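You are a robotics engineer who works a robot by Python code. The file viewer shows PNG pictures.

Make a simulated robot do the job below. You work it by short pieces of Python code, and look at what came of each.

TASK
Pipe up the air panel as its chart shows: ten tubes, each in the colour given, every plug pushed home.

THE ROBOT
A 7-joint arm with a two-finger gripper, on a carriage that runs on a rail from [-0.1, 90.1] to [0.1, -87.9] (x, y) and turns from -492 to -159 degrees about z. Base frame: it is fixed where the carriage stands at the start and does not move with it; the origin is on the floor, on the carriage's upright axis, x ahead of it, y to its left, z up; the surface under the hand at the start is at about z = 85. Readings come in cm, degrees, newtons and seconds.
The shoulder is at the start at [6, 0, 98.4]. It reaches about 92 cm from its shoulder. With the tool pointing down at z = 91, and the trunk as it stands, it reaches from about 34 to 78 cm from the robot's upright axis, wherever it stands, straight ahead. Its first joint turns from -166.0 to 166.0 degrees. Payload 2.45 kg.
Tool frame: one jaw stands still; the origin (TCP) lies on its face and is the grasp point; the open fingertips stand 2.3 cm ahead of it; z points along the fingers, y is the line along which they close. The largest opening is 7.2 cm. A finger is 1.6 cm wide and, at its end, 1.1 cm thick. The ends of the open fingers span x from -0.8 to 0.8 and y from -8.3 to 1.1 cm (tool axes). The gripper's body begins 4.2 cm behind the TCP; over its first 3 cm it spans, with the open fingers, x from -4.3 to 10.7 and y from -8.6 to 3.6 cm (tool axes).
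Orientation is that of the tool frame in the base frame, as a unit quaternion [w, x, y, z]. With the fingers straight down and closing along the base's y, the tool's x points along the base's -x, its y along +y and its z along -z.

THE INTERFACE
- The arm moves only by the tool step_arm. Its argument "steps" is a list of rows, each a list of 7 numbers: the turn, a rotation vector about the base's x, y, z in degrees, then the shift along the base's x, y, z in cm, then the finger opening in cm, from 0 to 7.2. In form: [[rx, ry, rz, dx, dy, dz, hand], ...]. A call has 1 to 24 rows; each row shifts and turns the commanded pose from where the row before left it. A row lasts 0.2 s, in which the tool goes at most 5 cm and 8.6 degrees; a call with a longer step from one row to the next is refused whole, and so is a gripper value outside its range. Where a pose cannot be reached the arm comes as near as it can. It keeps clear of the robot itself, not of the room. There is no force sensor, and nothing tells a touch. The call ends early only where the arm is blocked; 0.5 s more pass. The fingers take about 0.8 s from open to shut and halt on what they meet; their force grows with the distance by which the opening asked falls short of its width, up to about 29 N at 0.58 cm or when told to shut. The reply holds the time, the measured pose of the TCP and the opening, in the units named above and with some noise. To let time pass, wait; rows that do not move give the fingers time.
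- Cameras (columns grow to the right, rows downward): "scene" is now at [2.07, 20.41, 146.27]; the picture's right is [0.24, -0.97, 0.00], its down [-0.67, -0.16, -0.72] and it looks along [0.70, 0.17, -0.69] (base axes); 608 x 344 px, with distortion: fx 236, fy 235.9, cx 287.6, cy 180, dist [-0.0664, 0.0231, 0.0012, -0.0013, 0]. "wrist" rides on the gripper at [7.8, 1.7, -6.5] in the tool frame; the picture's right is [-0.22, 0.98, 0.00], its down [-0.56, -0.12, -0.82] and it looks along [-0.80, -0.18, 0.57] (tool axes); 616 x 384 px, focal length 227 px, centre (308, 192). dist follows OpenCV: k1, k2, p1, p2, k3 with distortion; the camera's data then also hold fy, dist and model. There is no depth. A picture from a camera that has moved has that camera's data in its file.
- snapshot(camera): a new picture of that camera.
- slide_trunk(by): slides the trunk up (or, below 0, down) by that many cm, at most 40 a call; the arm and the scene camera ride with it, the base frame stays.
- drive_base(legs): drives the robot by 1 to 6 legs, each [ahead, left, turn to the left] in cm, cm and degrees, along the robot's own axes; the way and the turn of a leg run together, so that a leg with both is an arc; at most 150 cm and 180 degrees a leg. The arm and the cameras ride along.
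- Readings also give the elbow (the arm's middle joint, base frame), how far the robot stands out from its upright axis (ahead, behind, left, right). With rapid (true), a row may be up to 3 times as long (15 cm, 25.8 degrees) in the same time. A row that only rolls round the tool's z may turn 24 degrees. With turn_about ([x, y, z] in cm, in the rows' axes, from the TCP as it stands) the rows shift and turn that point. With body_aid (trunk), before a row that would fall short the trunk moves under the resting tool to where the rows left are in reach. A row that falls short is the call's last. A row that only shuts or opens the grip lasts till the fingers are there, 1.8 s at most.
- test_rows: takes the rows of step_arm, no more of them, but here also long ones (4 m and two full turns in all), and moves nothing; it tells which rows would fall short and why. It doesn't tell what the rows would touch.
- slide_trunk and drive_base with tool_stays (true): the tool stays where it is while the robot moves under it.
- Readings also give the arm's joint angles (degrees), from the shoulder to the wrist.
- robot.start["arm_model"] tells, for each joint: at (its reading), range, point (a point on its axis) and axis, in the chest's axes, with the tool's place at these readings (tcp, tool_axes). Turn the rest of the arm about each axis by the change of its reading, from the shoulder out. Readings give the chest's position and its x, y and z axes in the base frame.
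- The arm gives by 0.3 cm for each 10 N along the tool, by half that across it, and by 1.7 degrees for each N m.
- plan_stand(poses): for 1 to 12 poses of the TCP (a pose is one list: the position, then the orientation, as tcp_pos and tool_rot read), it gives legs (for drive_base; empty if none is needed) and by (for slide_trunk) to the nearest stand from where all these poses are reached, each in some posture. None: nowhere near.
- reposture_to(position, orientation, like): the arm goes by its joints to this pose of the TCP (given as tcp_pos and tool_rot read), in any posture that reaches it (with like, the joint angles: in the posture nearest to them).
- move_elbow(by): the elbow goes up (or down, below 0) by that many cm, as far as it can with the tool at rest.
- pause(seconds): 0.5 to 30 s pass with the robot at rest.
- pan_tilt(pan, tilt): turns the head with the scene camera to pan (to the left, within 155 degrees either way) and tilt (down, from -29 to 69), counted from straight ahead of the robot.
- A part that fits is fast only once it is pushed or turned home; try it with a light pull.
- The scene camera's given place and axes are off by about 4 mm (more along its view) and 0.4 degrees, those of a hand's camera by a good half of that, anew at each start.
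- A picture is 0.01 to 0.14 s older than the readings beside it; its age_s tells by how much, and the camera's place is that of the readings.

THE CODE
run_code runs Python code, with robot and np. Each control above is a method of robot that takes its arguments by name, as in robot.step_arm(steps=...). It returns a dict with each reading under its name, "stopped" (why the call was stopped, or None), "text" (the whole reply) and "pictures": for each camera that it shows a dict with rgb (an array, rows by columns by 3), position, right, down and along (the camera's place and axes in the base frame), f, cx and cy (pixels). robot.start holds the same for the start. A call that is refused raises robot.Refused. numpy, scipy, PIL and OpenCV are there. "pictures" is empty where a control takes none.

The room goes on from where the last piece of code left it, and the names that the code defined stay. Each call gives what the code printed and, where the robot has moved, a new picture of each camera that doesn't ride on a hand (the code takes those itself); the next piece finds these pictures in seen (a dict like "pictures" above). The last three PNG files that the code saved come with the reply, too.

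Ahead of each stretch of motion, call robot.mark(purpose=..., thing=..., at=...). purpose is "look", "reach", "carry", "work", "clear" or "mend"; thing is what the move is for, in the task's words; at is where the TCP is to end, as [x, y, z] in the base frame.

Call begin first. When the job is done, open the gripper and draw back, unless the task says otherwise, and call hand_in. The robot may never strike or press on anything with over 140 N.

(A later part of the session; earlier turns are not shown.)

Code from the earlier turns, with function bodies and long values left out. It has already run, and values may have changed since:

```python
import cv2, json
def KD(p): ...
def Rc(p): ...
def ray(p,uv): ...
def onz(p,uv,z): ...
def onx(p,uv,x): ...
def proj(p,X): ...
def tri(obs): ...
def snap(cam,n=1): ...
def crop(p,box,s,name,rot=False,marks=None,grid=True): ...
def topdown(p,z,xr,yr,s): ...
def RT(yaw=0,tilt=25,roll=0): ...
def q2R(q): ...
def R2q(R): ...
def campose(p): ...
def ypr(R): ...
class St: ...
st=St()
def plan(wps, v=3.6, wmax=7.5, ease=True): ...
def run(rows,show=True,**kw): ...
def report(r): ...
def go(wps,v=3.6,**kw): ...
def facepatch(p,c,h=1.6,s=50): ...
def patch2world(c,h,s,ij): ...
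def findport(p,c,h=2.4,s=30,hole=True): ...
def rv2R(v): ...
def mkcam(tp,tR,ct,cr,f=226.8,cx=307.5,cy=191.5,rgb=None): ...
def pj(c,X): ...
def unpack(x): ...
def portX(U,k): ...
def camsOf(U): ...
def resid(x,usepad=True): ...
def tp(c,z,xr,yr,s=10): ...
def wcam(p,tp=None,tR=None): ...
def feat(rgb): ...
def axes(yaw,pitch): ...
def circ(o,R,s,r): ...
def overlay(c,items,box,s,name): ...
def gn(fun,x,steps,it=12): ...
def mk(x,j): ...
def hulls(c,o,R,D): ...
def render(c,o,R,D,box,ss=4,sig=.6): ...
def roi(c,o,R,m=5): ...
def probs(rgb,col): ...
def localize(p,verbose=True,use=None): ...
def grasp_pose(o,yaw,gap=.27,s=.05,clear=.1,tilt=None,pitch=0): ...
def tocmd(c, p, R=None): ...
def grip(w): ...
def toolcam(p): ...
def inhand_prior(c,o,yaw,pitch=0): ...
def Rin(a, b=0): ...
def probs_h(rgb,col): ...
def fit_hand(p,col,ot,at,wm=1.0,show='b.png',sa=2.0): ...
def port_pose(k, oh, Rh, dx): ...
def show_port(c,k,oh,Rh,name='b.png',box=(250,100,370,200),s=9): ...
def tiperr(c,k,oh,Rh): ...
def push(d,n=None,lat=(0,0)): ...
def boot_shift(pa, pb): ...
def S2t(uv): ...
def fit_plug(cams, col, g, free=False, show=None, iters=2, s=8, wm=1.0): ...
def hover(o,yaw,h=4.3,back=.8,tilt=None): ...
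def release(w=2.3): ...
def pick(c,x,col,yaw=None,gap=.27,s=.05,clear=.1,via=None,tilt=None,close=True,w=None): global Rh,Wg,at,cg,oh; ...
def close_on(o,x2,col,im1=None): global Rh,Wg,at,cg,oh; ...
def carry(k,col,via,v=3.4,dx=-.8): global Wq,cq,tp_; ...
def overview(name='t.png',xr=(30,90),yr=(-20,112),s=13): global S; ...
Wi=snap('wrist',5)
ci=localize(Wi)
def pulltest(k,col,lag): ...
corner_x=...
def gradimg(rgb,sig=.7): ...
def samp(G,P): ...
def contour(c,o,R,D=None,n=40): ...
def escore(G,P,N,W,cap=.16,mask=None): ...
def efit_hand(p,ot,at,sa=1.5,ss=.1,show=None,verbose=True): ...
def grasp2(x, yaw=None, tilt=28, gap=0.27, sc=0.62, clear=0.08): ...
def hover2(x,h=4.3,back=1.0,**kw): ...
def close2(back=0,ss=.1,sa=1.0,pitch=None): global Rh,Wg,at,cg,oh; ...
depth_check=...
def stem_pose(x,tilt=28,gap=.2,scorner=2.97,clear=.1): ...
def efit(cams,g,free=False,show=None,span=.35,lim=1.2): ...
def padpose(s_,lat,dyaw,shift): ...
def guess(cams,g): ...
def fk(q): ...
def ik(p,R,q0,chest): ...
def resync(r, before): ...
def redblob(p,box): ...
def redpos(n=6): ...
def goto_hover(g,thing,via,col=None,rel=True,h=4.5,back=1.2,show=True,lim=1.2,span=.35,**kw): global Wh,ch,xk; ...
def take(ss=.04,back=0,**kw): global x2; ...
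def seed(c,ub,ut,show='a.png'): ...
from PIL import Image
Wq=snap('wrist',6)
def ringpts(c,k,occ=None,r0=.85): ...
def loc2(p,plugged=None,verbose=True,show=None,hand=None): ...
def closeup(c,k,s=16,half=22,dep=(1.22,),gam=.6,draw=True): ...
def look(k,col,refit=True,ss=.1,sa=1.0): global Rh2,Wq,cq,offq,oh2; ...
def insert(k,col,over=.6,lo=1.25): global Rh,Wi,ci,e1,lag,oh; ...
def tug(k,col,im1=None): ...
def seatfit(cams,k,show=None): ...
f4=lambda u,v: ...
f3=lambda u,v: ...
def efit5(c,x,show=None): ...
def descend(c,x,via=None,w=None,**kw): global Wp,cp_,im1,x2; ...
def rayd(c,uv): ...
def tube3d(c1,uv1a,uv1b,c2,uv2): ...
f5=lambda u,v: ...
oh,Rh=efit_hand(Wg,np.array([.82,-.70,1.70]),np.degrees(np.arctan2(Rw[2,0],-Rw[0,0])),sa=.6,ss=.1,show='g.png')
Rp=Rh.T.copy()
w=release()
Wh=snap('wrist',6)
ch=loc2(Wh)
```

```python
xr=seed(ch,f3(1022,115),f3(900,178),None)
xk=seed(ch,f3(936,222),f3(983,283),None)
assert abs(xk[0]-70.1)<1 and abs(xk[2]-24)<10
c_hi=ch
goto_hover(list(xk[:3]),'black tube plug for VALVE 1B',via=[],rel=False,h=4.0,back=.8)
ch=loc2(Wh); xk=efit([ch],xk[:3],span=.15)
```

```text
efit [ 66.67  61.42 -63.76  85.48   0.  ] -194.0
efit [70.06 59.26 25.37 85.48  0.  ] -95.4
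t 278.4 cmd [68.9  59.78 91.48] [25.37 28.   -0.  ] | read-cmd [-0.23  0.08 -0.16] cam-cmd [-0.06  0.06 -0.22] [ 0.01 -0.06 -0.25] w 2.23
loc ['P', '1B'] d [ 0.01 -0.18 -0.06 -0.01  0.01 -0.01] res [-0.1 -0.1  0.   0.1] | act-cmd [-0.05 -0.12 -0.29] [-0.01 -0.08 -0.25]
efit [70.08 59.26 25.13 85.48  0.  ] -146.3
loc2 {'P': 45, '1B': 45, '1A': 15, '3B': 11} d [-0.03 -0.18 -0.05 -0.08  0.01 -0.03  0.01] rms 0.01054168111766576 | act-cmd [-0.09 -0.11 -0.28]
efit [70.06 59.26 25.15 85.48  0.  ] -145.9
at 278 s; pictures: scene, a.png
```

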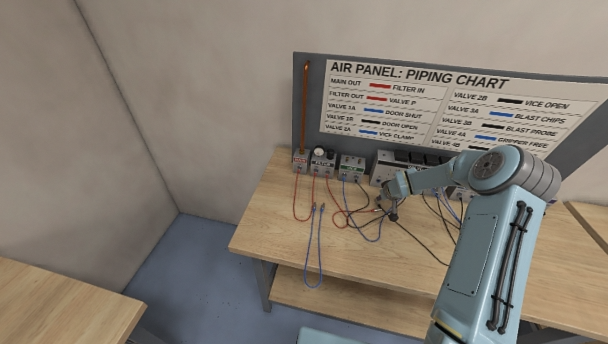

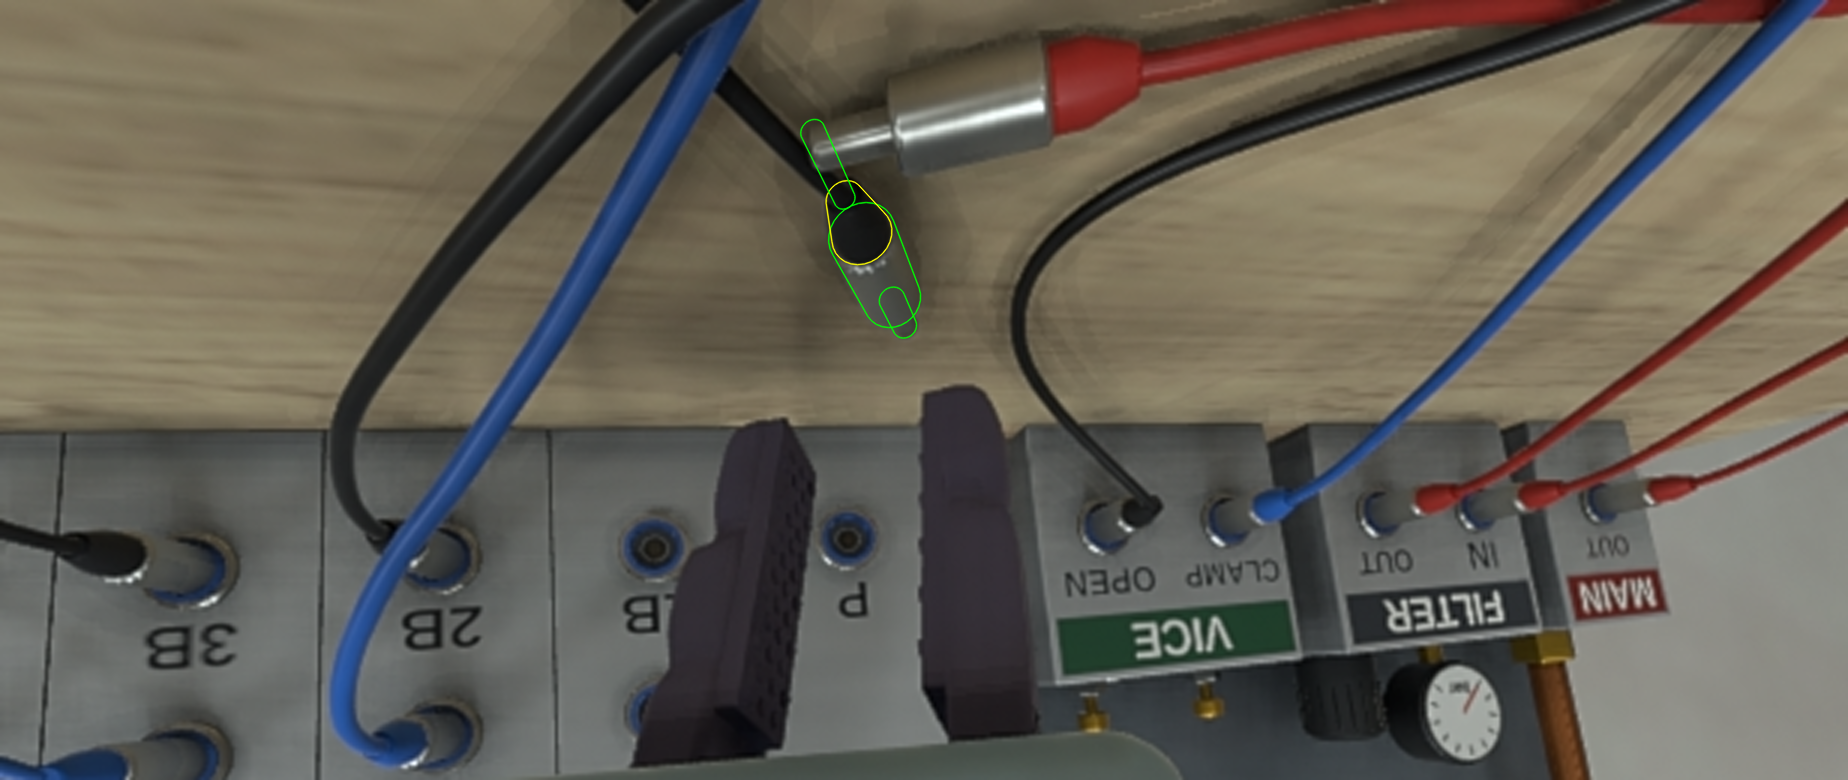

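```python
print(take())
Image.fromarray(cv2.resize(snap('wrist',2)['rgb'][:270],None,fx=3,fy=3,interpolation=cv2.INTER_CUBIC)).save('a.png')
```

```text
grasp [69.62 60.07 87.34] body corner x 74.5
efit [70.05 59.25 25.29 85.48  0.77] -251.9
before closing: plug in tool [ 0.94 -0.86  1.67] finger corner over table 0.14
t 280.2 cmd [69.71 60.18 87.62] [25.17 28.11  0.32] | read-cmd [-0.03 -0.06 -0.13] cam-cmd [ 0.07 -0.   -0.11] [ 0.08 -0.09 -0.12] w 1.19
ehand [ 0.01 -0.01  0.02 -0.55 -0.14] -104.3 o [ 0.96 -0.71  1.64] tip [-2.17 -0.72  3.26]
True
at 280 s; pictures: scene, g.png, a.png
```

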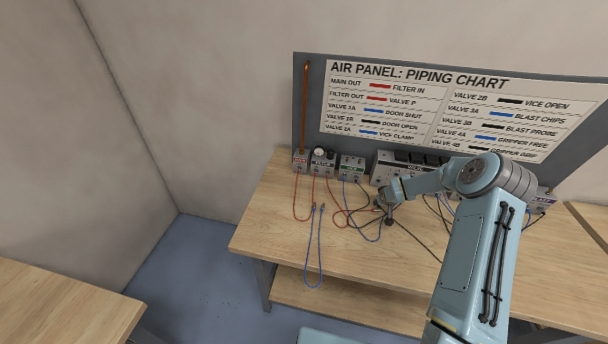

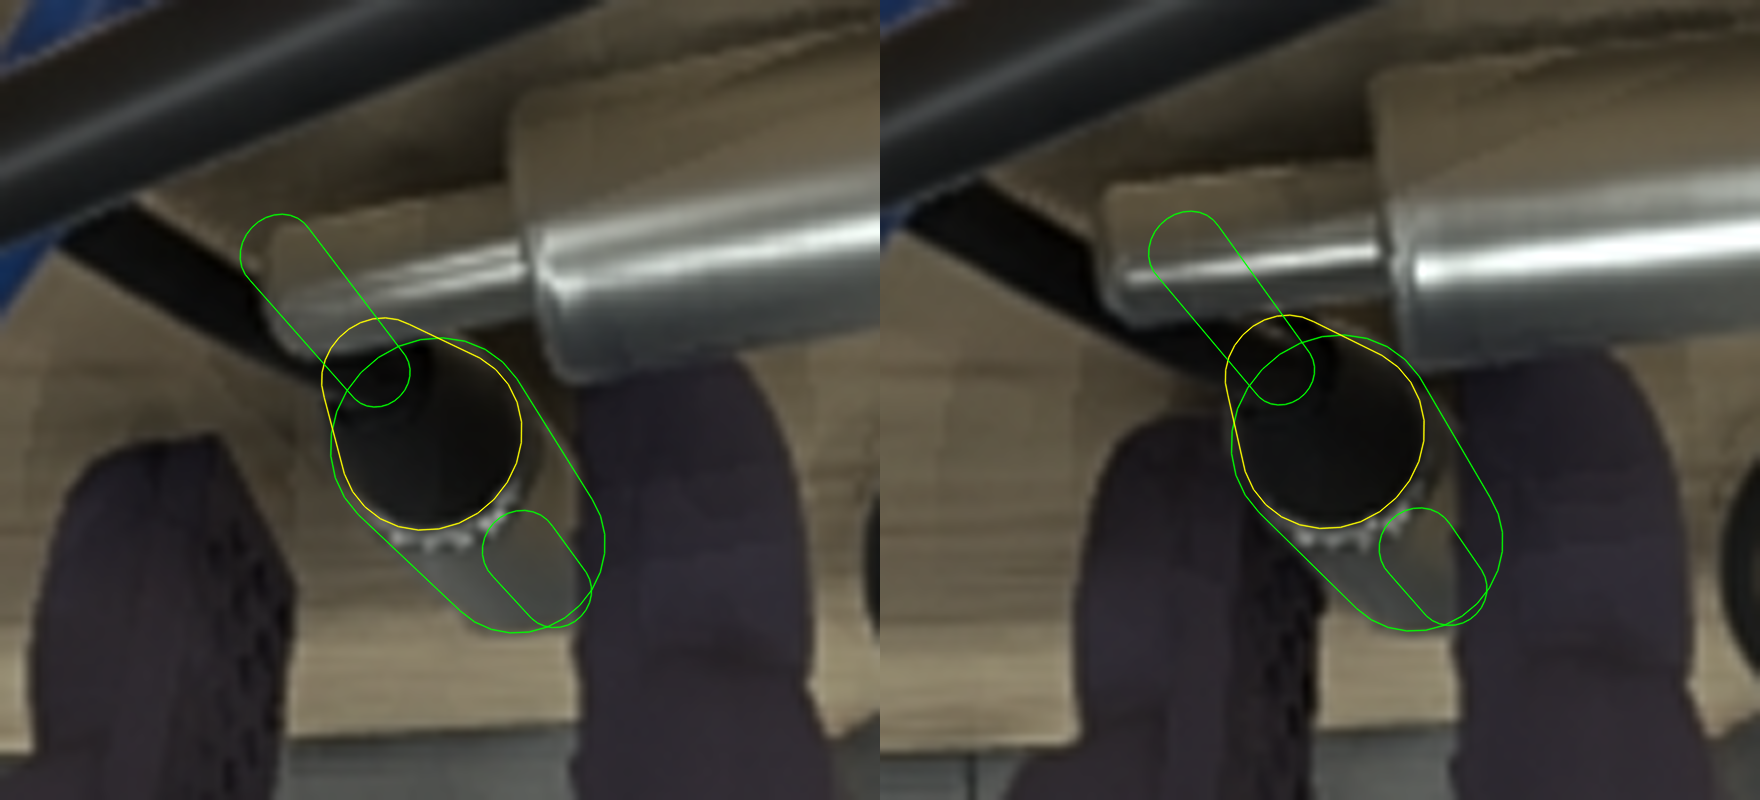

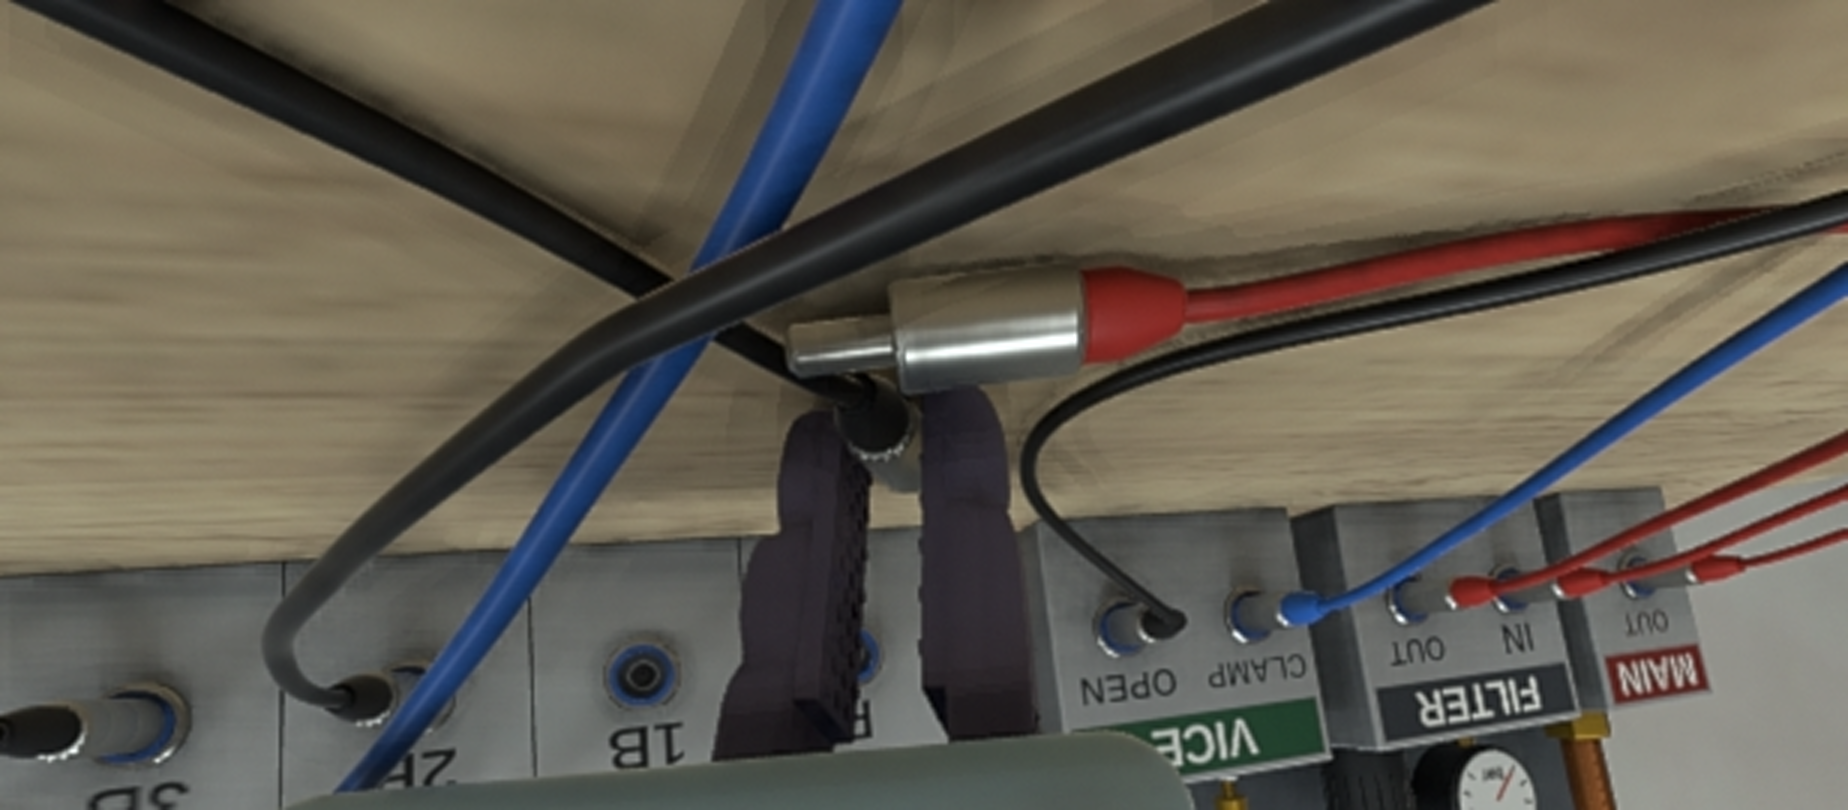

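```python
Rp=Rh.T.copy()
carry('1B','black',via=[(st.p+[1.0,-1.3,.45],None),(st.p+[2.2,-3,2.4],RT(12,28))],v=2.2)
overview('t.png',(44,82),(44,90),24)
Image.fromarray(cv2.resize(Wq['rgb'][:270],None,fx=3,fy=3,interpolation=cv2.INTER_CUBIC)).save('a.png')
```

```text
t 282.3 cmd [76.63 54.95 90.9 ] [ 0.14 27.47 -0.  ] | read-cmd [-0.22  0.02 -0.31] cam-cmd [-0.09 -0.06 -0.3 ] [ 0.2  -0.18  0.08] w 1.19
loc2 {'VOPEN': 23, 'P': 45} d [ 0.03  0.04  0.   -0.13 -0.    0.01 -0.  ] rms 0.008958912510856298 | act-cmd [-0.06 -0.02 -0.3 ]
ehand [-0.01 -0.01  0.   -1.13 -0.14] -118.4 o [ 0.97 -0.72  1.63] tip [-2.19 -0.72  3.19]
tip-port [-0.86  0.04 -0.17] yaw,pitch [ 0.21 -0.18]
tip-port [-0.87  0.03 -0.1 ] yaw,pitch [0.22 0.95]
at 282 s; pictures: scene, b.png, t.png, a.png
```

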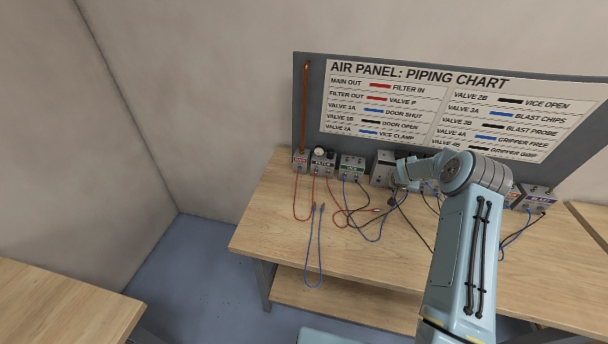

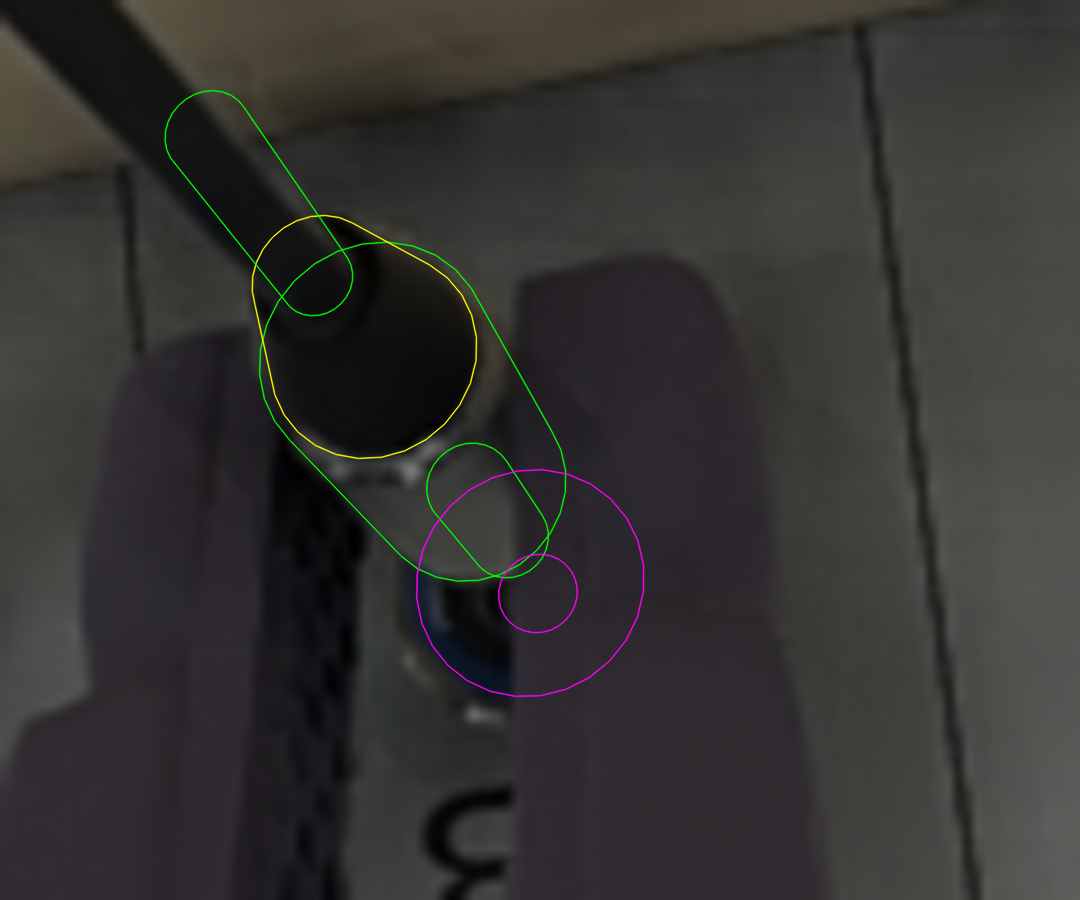

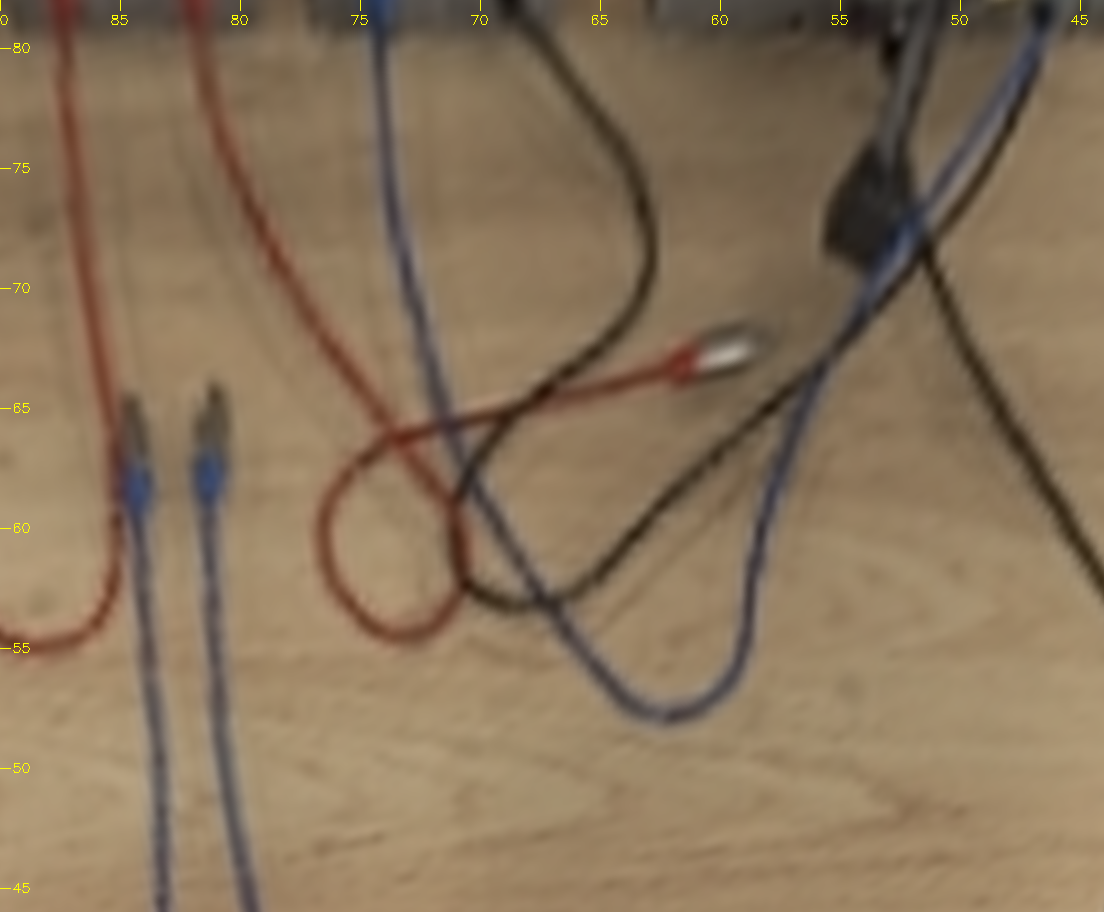

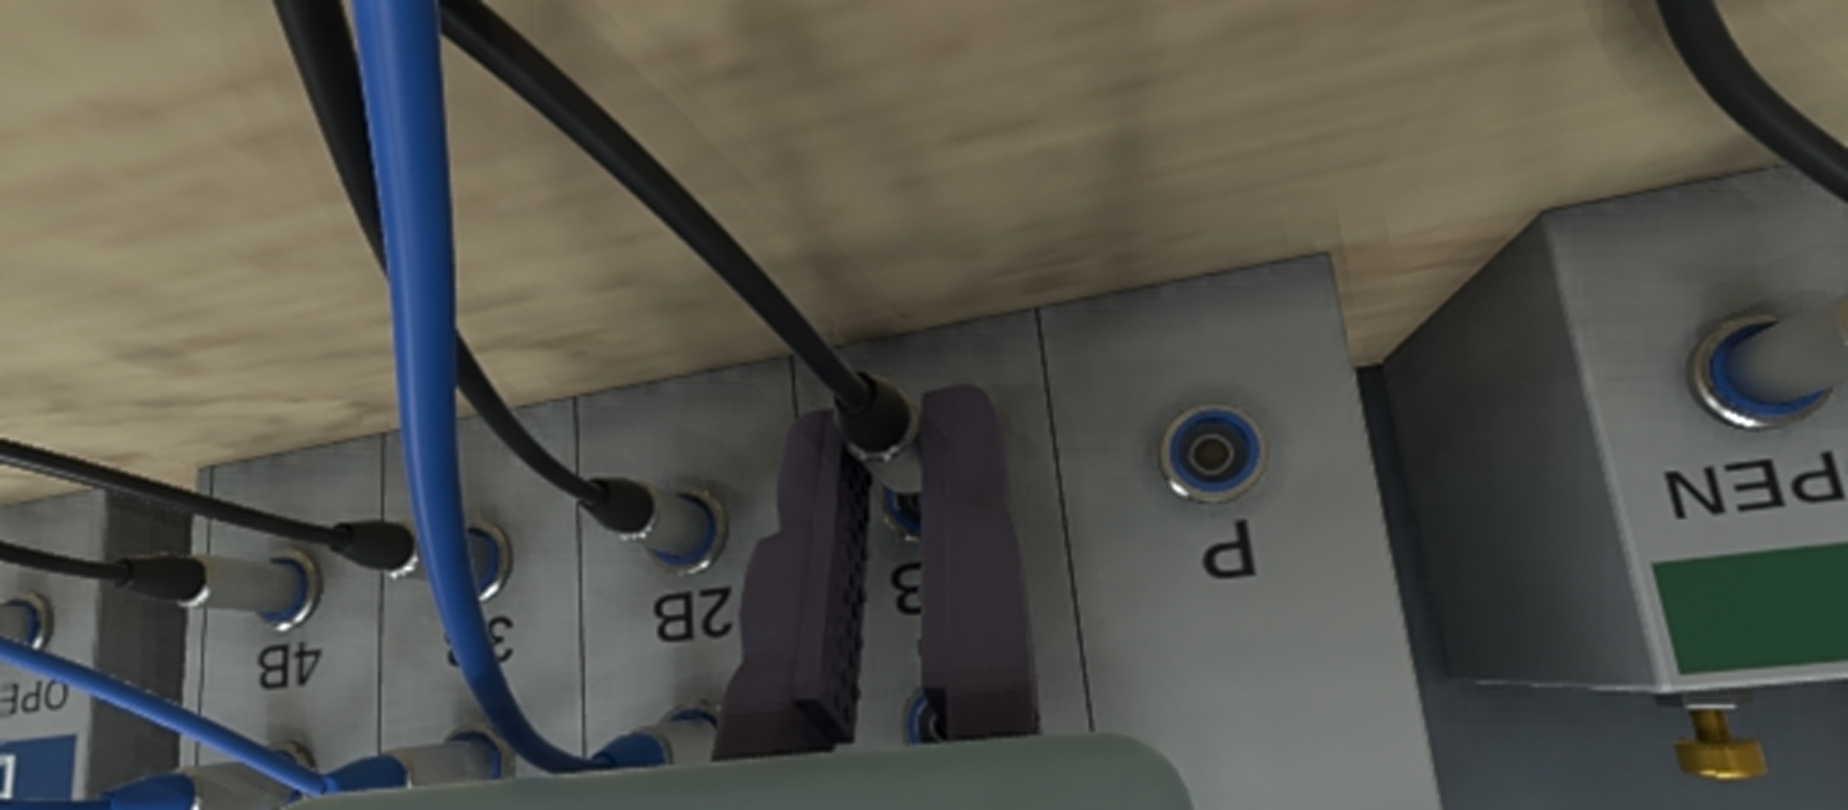

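```python
print(insert('1B','black')); print('body corner',corner_x(ci['tp'],ci['tR']))
depth_check(ci,['2B','3B','4B'])
overview('t.png',(44,82),(44,90),24)
```

```text
tip-port [-0.86  0.04 -0.17] yaw,pitch [ 0.21 -0.18]
tip-port [ 1.42 -0.03 -0.03] yaw,pitch [-0.35 -1.04]
ehand [-0.01 -0.01  0.   -1.02 -0.34] -126.4 o [ 0.96 -0.72  1.63] tip [-2.19 -0.74  3.2 ]
lag 0.64 tilt change -0.86 slip 0.01 n ports 5
tip-port [ 1.42 -0.03 -0.01] yaw,pitch [-0.07 -0.14]
HOME
True
body corner 80.88508906848486
2B depth vs home 0.0
3B depth vs home 0.0
4B depth vs home 0.02
at 284 s; pictures: scene, i.png, d.png, t.png
```

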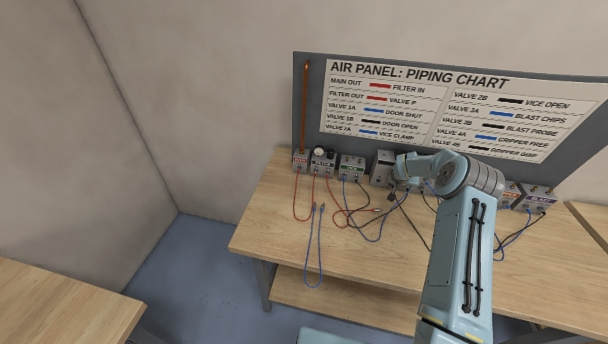

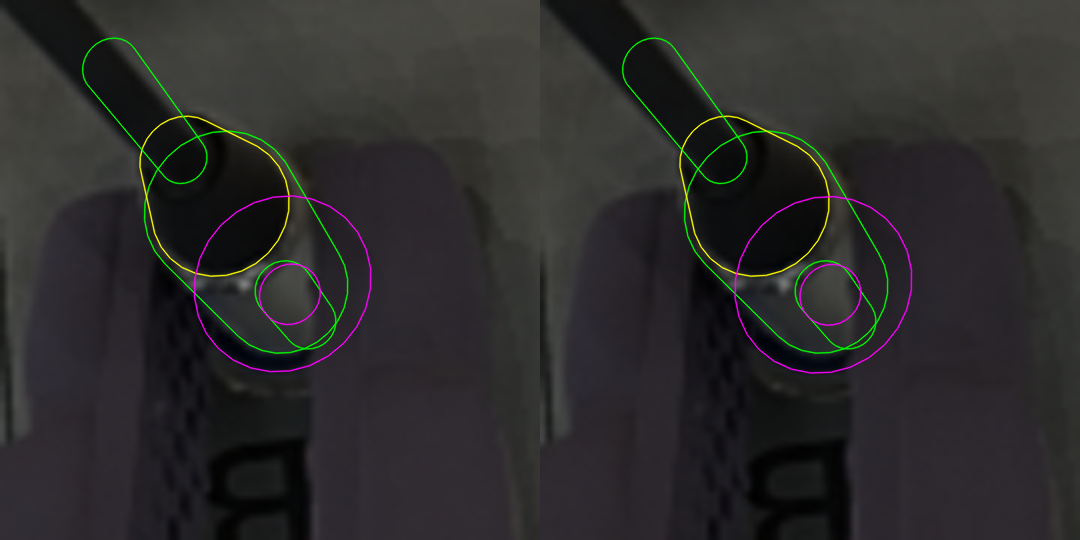

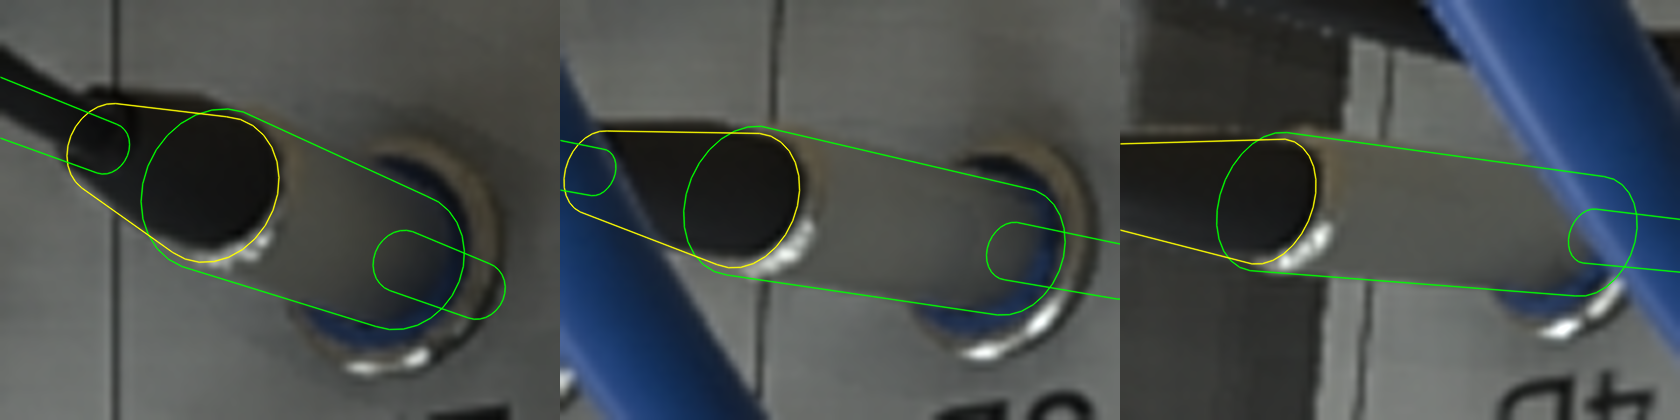

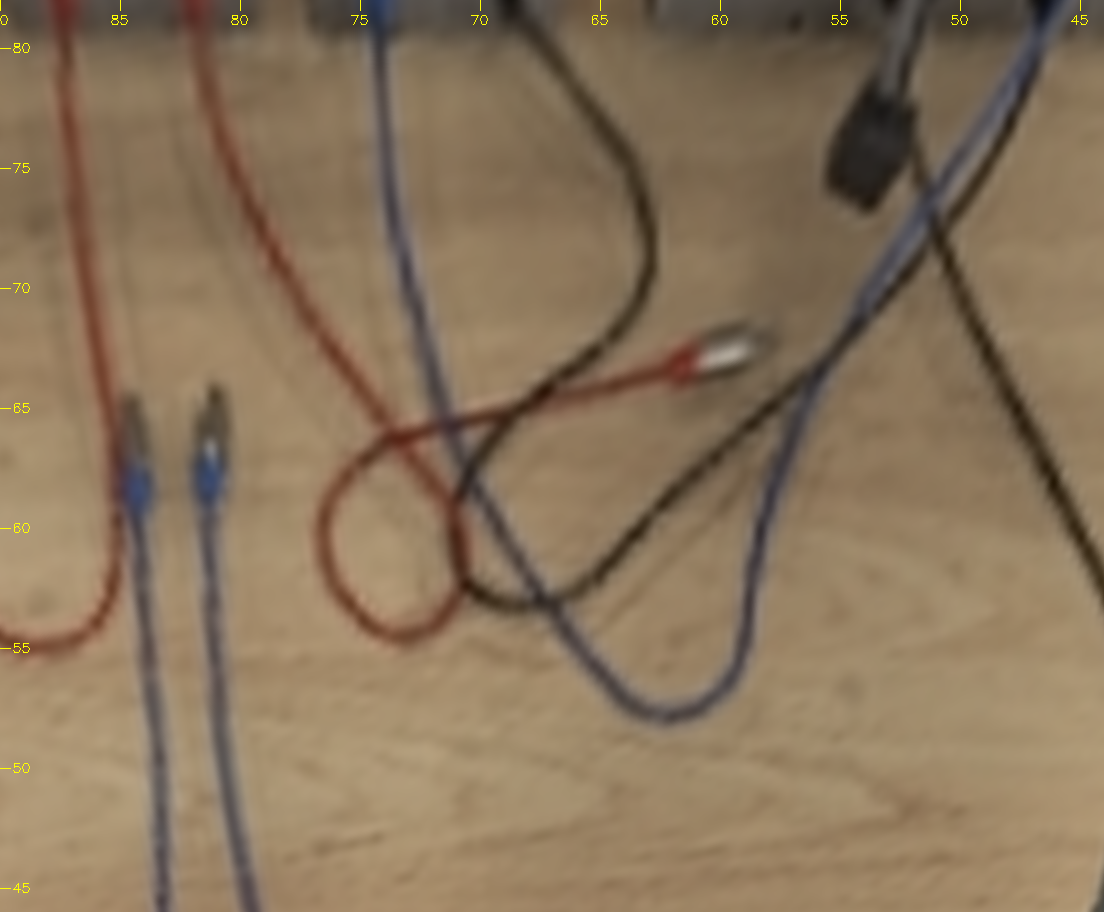

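```python
goto_hover([66.6,61.35,-72],'red tube plug for VALVE P',via=[(np.array([72.5,58,96.]),RT(-25,28))],h=4.5,back=.8)
ch=loc2(Wh); xk=efit([ch],xk[:3],span=.15)
```

```text
t 288.2 cmd [67.21 62.49 91.98] [-72.  28.   0.] | read-cmd [-0.1  -0.13 -0.29] cam-cmd [ 0.04 -0.1  -0.13] [ 0.13 -0.18 -0.06] w 2.22
loc [] d [0. 0. 0. 0. 0. 0.] res [] | act-cmd [ 0.04 -0.1  -0.13] [ 0.13 -0.18 -0.06]
efit [ 66.49  61.02 -73.8   85.48   0.  ] -189.8
loc2 {'P': 45, '1A': 41} d [ 0.24  0.26 -0.11  0.16 -0.03 -0.03  0.  ] rms 0.011756106629583596 | act-cmd [ 0.28  0.16 -0.24]
efit [ 66.72  61.46 -74.06  85.48   0.  ] -183.1
at 288 s; pictures: scene, a.png
```

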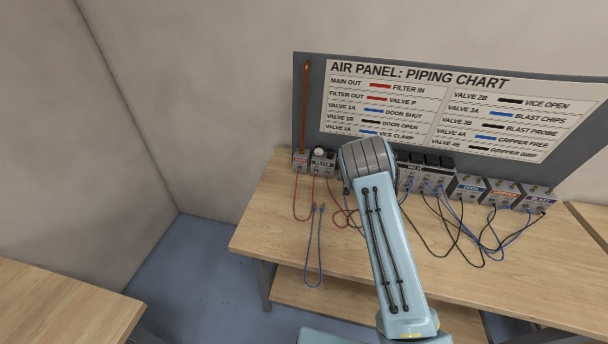

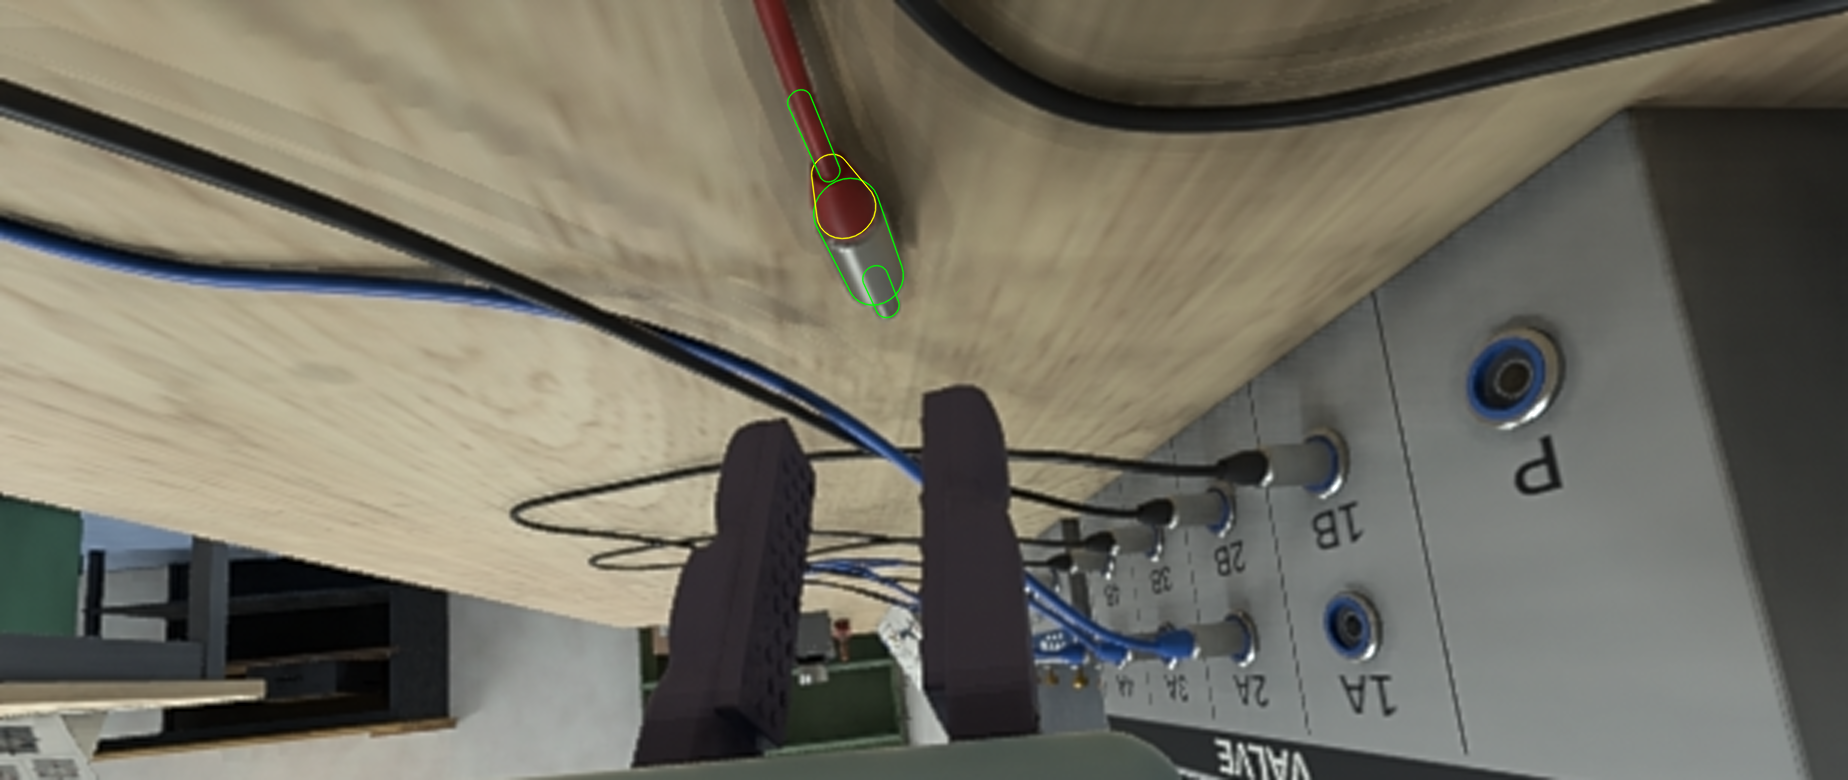

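```python
depth_check(ch,['1B','2B','2A'])
print(take(sc=.6))
```

```text
1B depth vs home -0.04
2B depth vs home -0.08
2A depth vs home -0.08
grasp [67.56 61.87 87.34] body corner x 70.95
efit [ 66.73  61.47 -74.29  85.47   0.64] -328.8
before closing: plug in tool [ 0.77 -0.87  1.74] finger corner over table 0.11
t 290.3 cmd [67.28 61.71 87.58] [-74.17  28.31  -0.01] | read-cmd [-0.09 -0.13 -0.06] cam-cmd [ 0.04 -0.05 -0.27] [0.05 0.08 0.05] w 1.15
ehand [-0.01 -0.01 -0.06 -0.47 -0.29] -129.5 o [ 0.88 -0.71  1.67] tip [-2.23 -0.73  3.32]
True
at 290 s; pictures: scene, d.png, g.png
```

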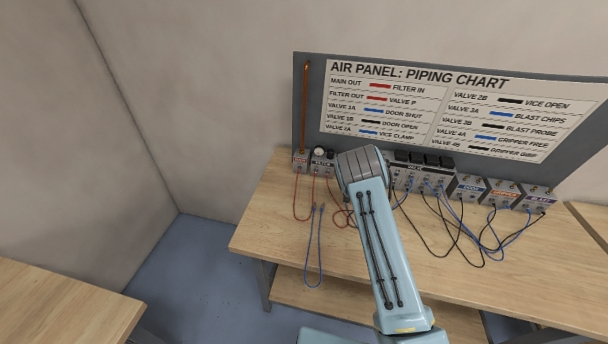

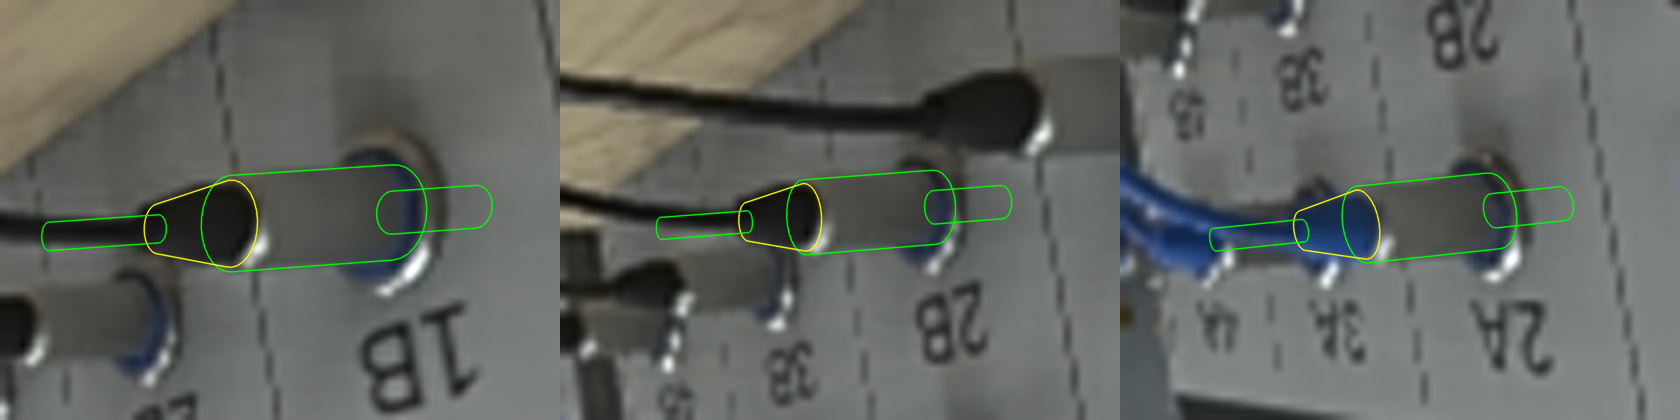

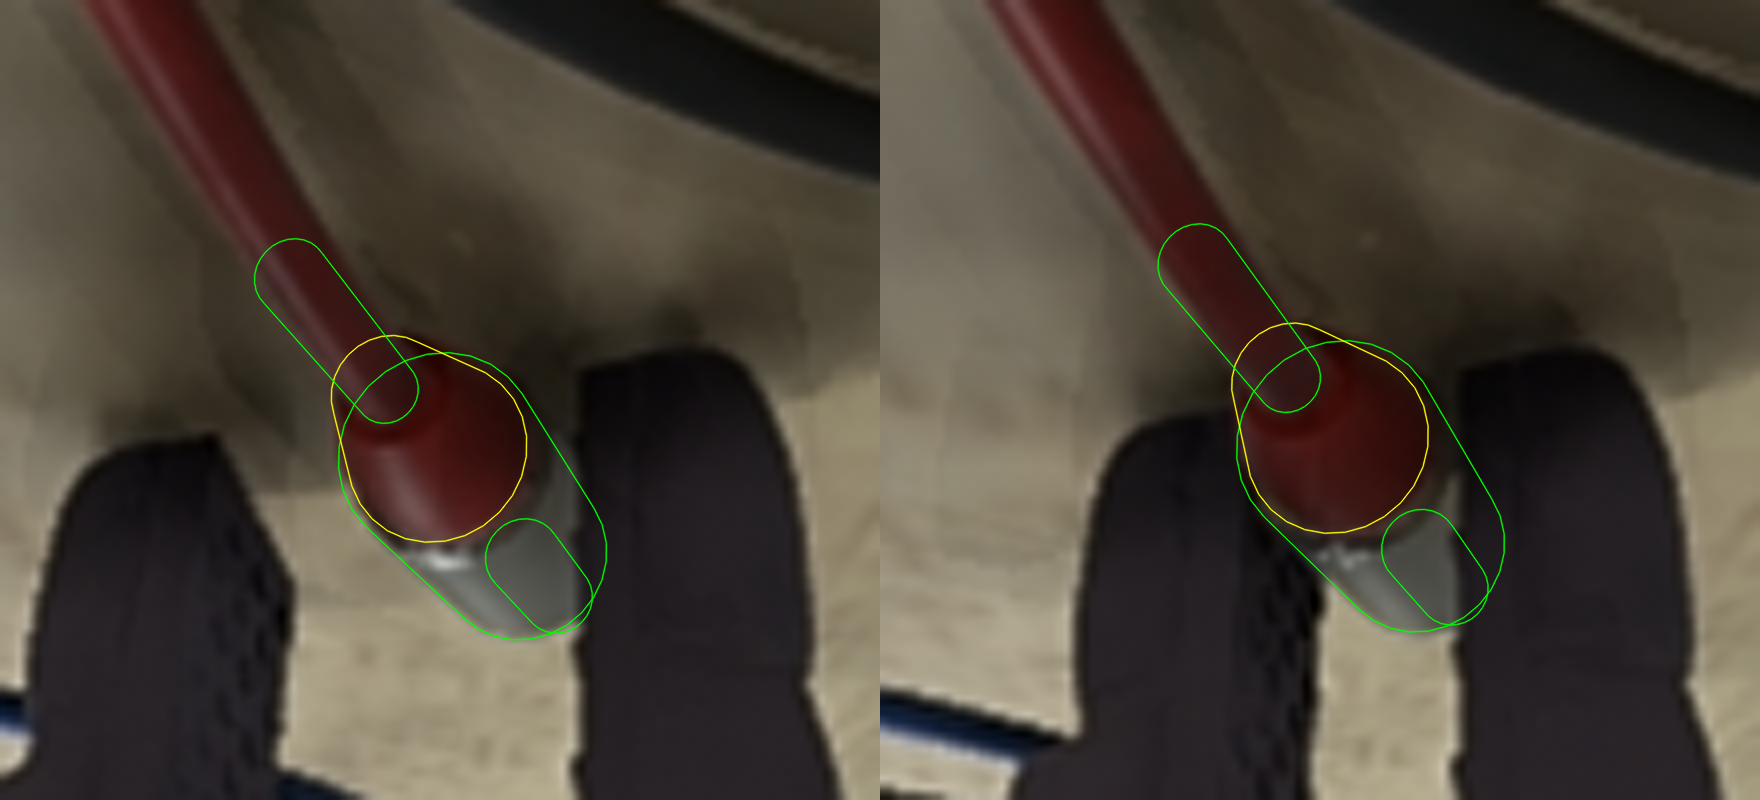

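```python
Rp=Rh.T.copy()
carry('P','red',via=[(st.p+[0,-.2,2.6],None),(np.array([69,60.8,92.3]),RT(-38,28))],v=2.6)
overview('t.png',(44,82),(44,90),24)
```

```text
t 293.5 cmd [76.53 60.95 90.89] [ 0.29 27.92 -0.  ] | read-cmd [-0.08 -0.15 -0.12] cam-cmd [-0.04 -0.21 -0.11] [-0.07 -0.05  0.21] w 1.15
loc2 {'CLAMP': 22, 'VOPEN': 18, '1A': 25} d [ 0.07  0.1  -0.05 -0.07  0.    0.01 -0.  ] rms 0.01746578680049594 | act-cmd [ 0.03 -0.1  -0.16]
ehand [-0.04  0.01  0.01 -0.98 -0.21] -155.0 o [ 0.91 -0.7   1.65] tip [-2.23 -0.71  3.25]
tip-port [-0.78 -0.05 -0.02] yaw,pitch [-0.06 -0.06]
tip-port [-0.81 -0.04  0.05] yaw,pitch [0.01 0.93]
at 294 s; pictures: scene, b.png, t.png
```

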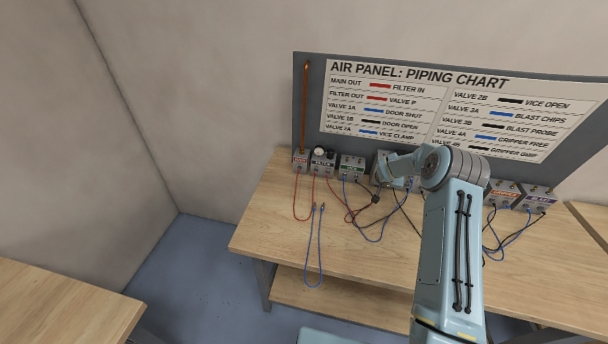

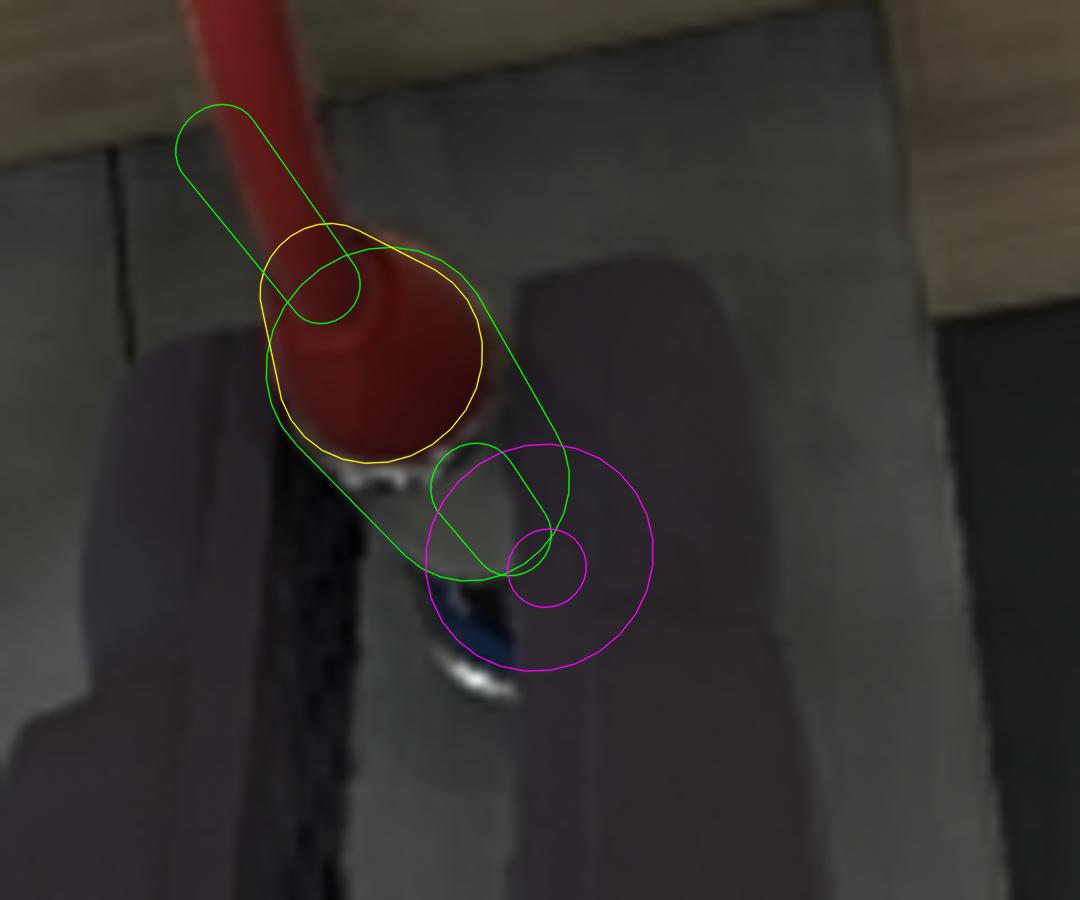

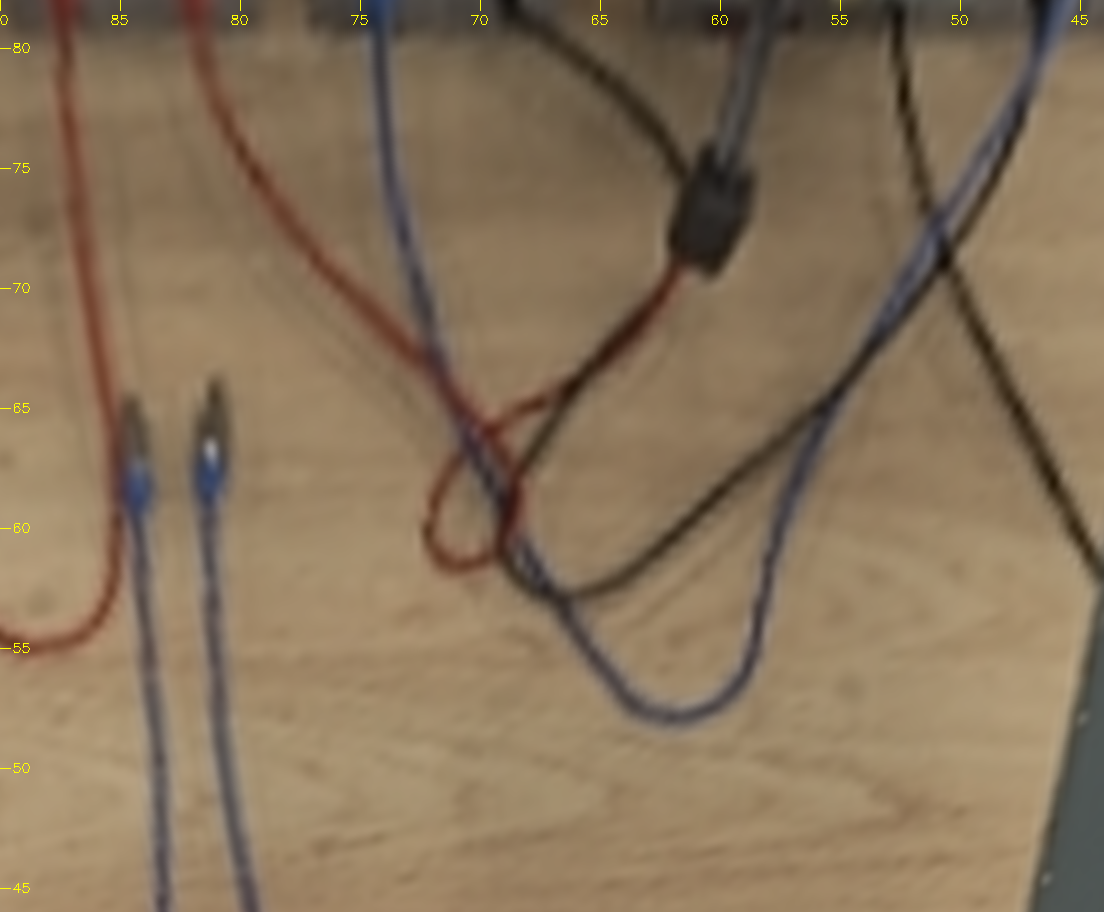

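```python
print(insert('P','red')); print('body corner',corner_x(ci['tp'],ci['tR']))
overview('t.png',(36,82),(44,94),22)
```

```text
tip-port [-0.78 -0.05 -0.02] yaw,pitch [-0.06 -0.06]
tip-port [ 1.31 -0.01 -0.02] yaw,pitch [-0.42 -0.81]
ehand [-0.02 -0.    0.   -1.19 -0.11] -171.1 o [ 0.9  -0.71  1.66] tip [-2.24 -0.71  3.24]
lag 0.76 tilt change -0.75 slip 0.02 n ports 5
tip-port [ 1.31 -0.   -0.01] yaw,pitch [-0.08  0.34]
HOME
True
body corner 80.59593757944887
at 296 s; pictures: scene, i.png, t.png
```

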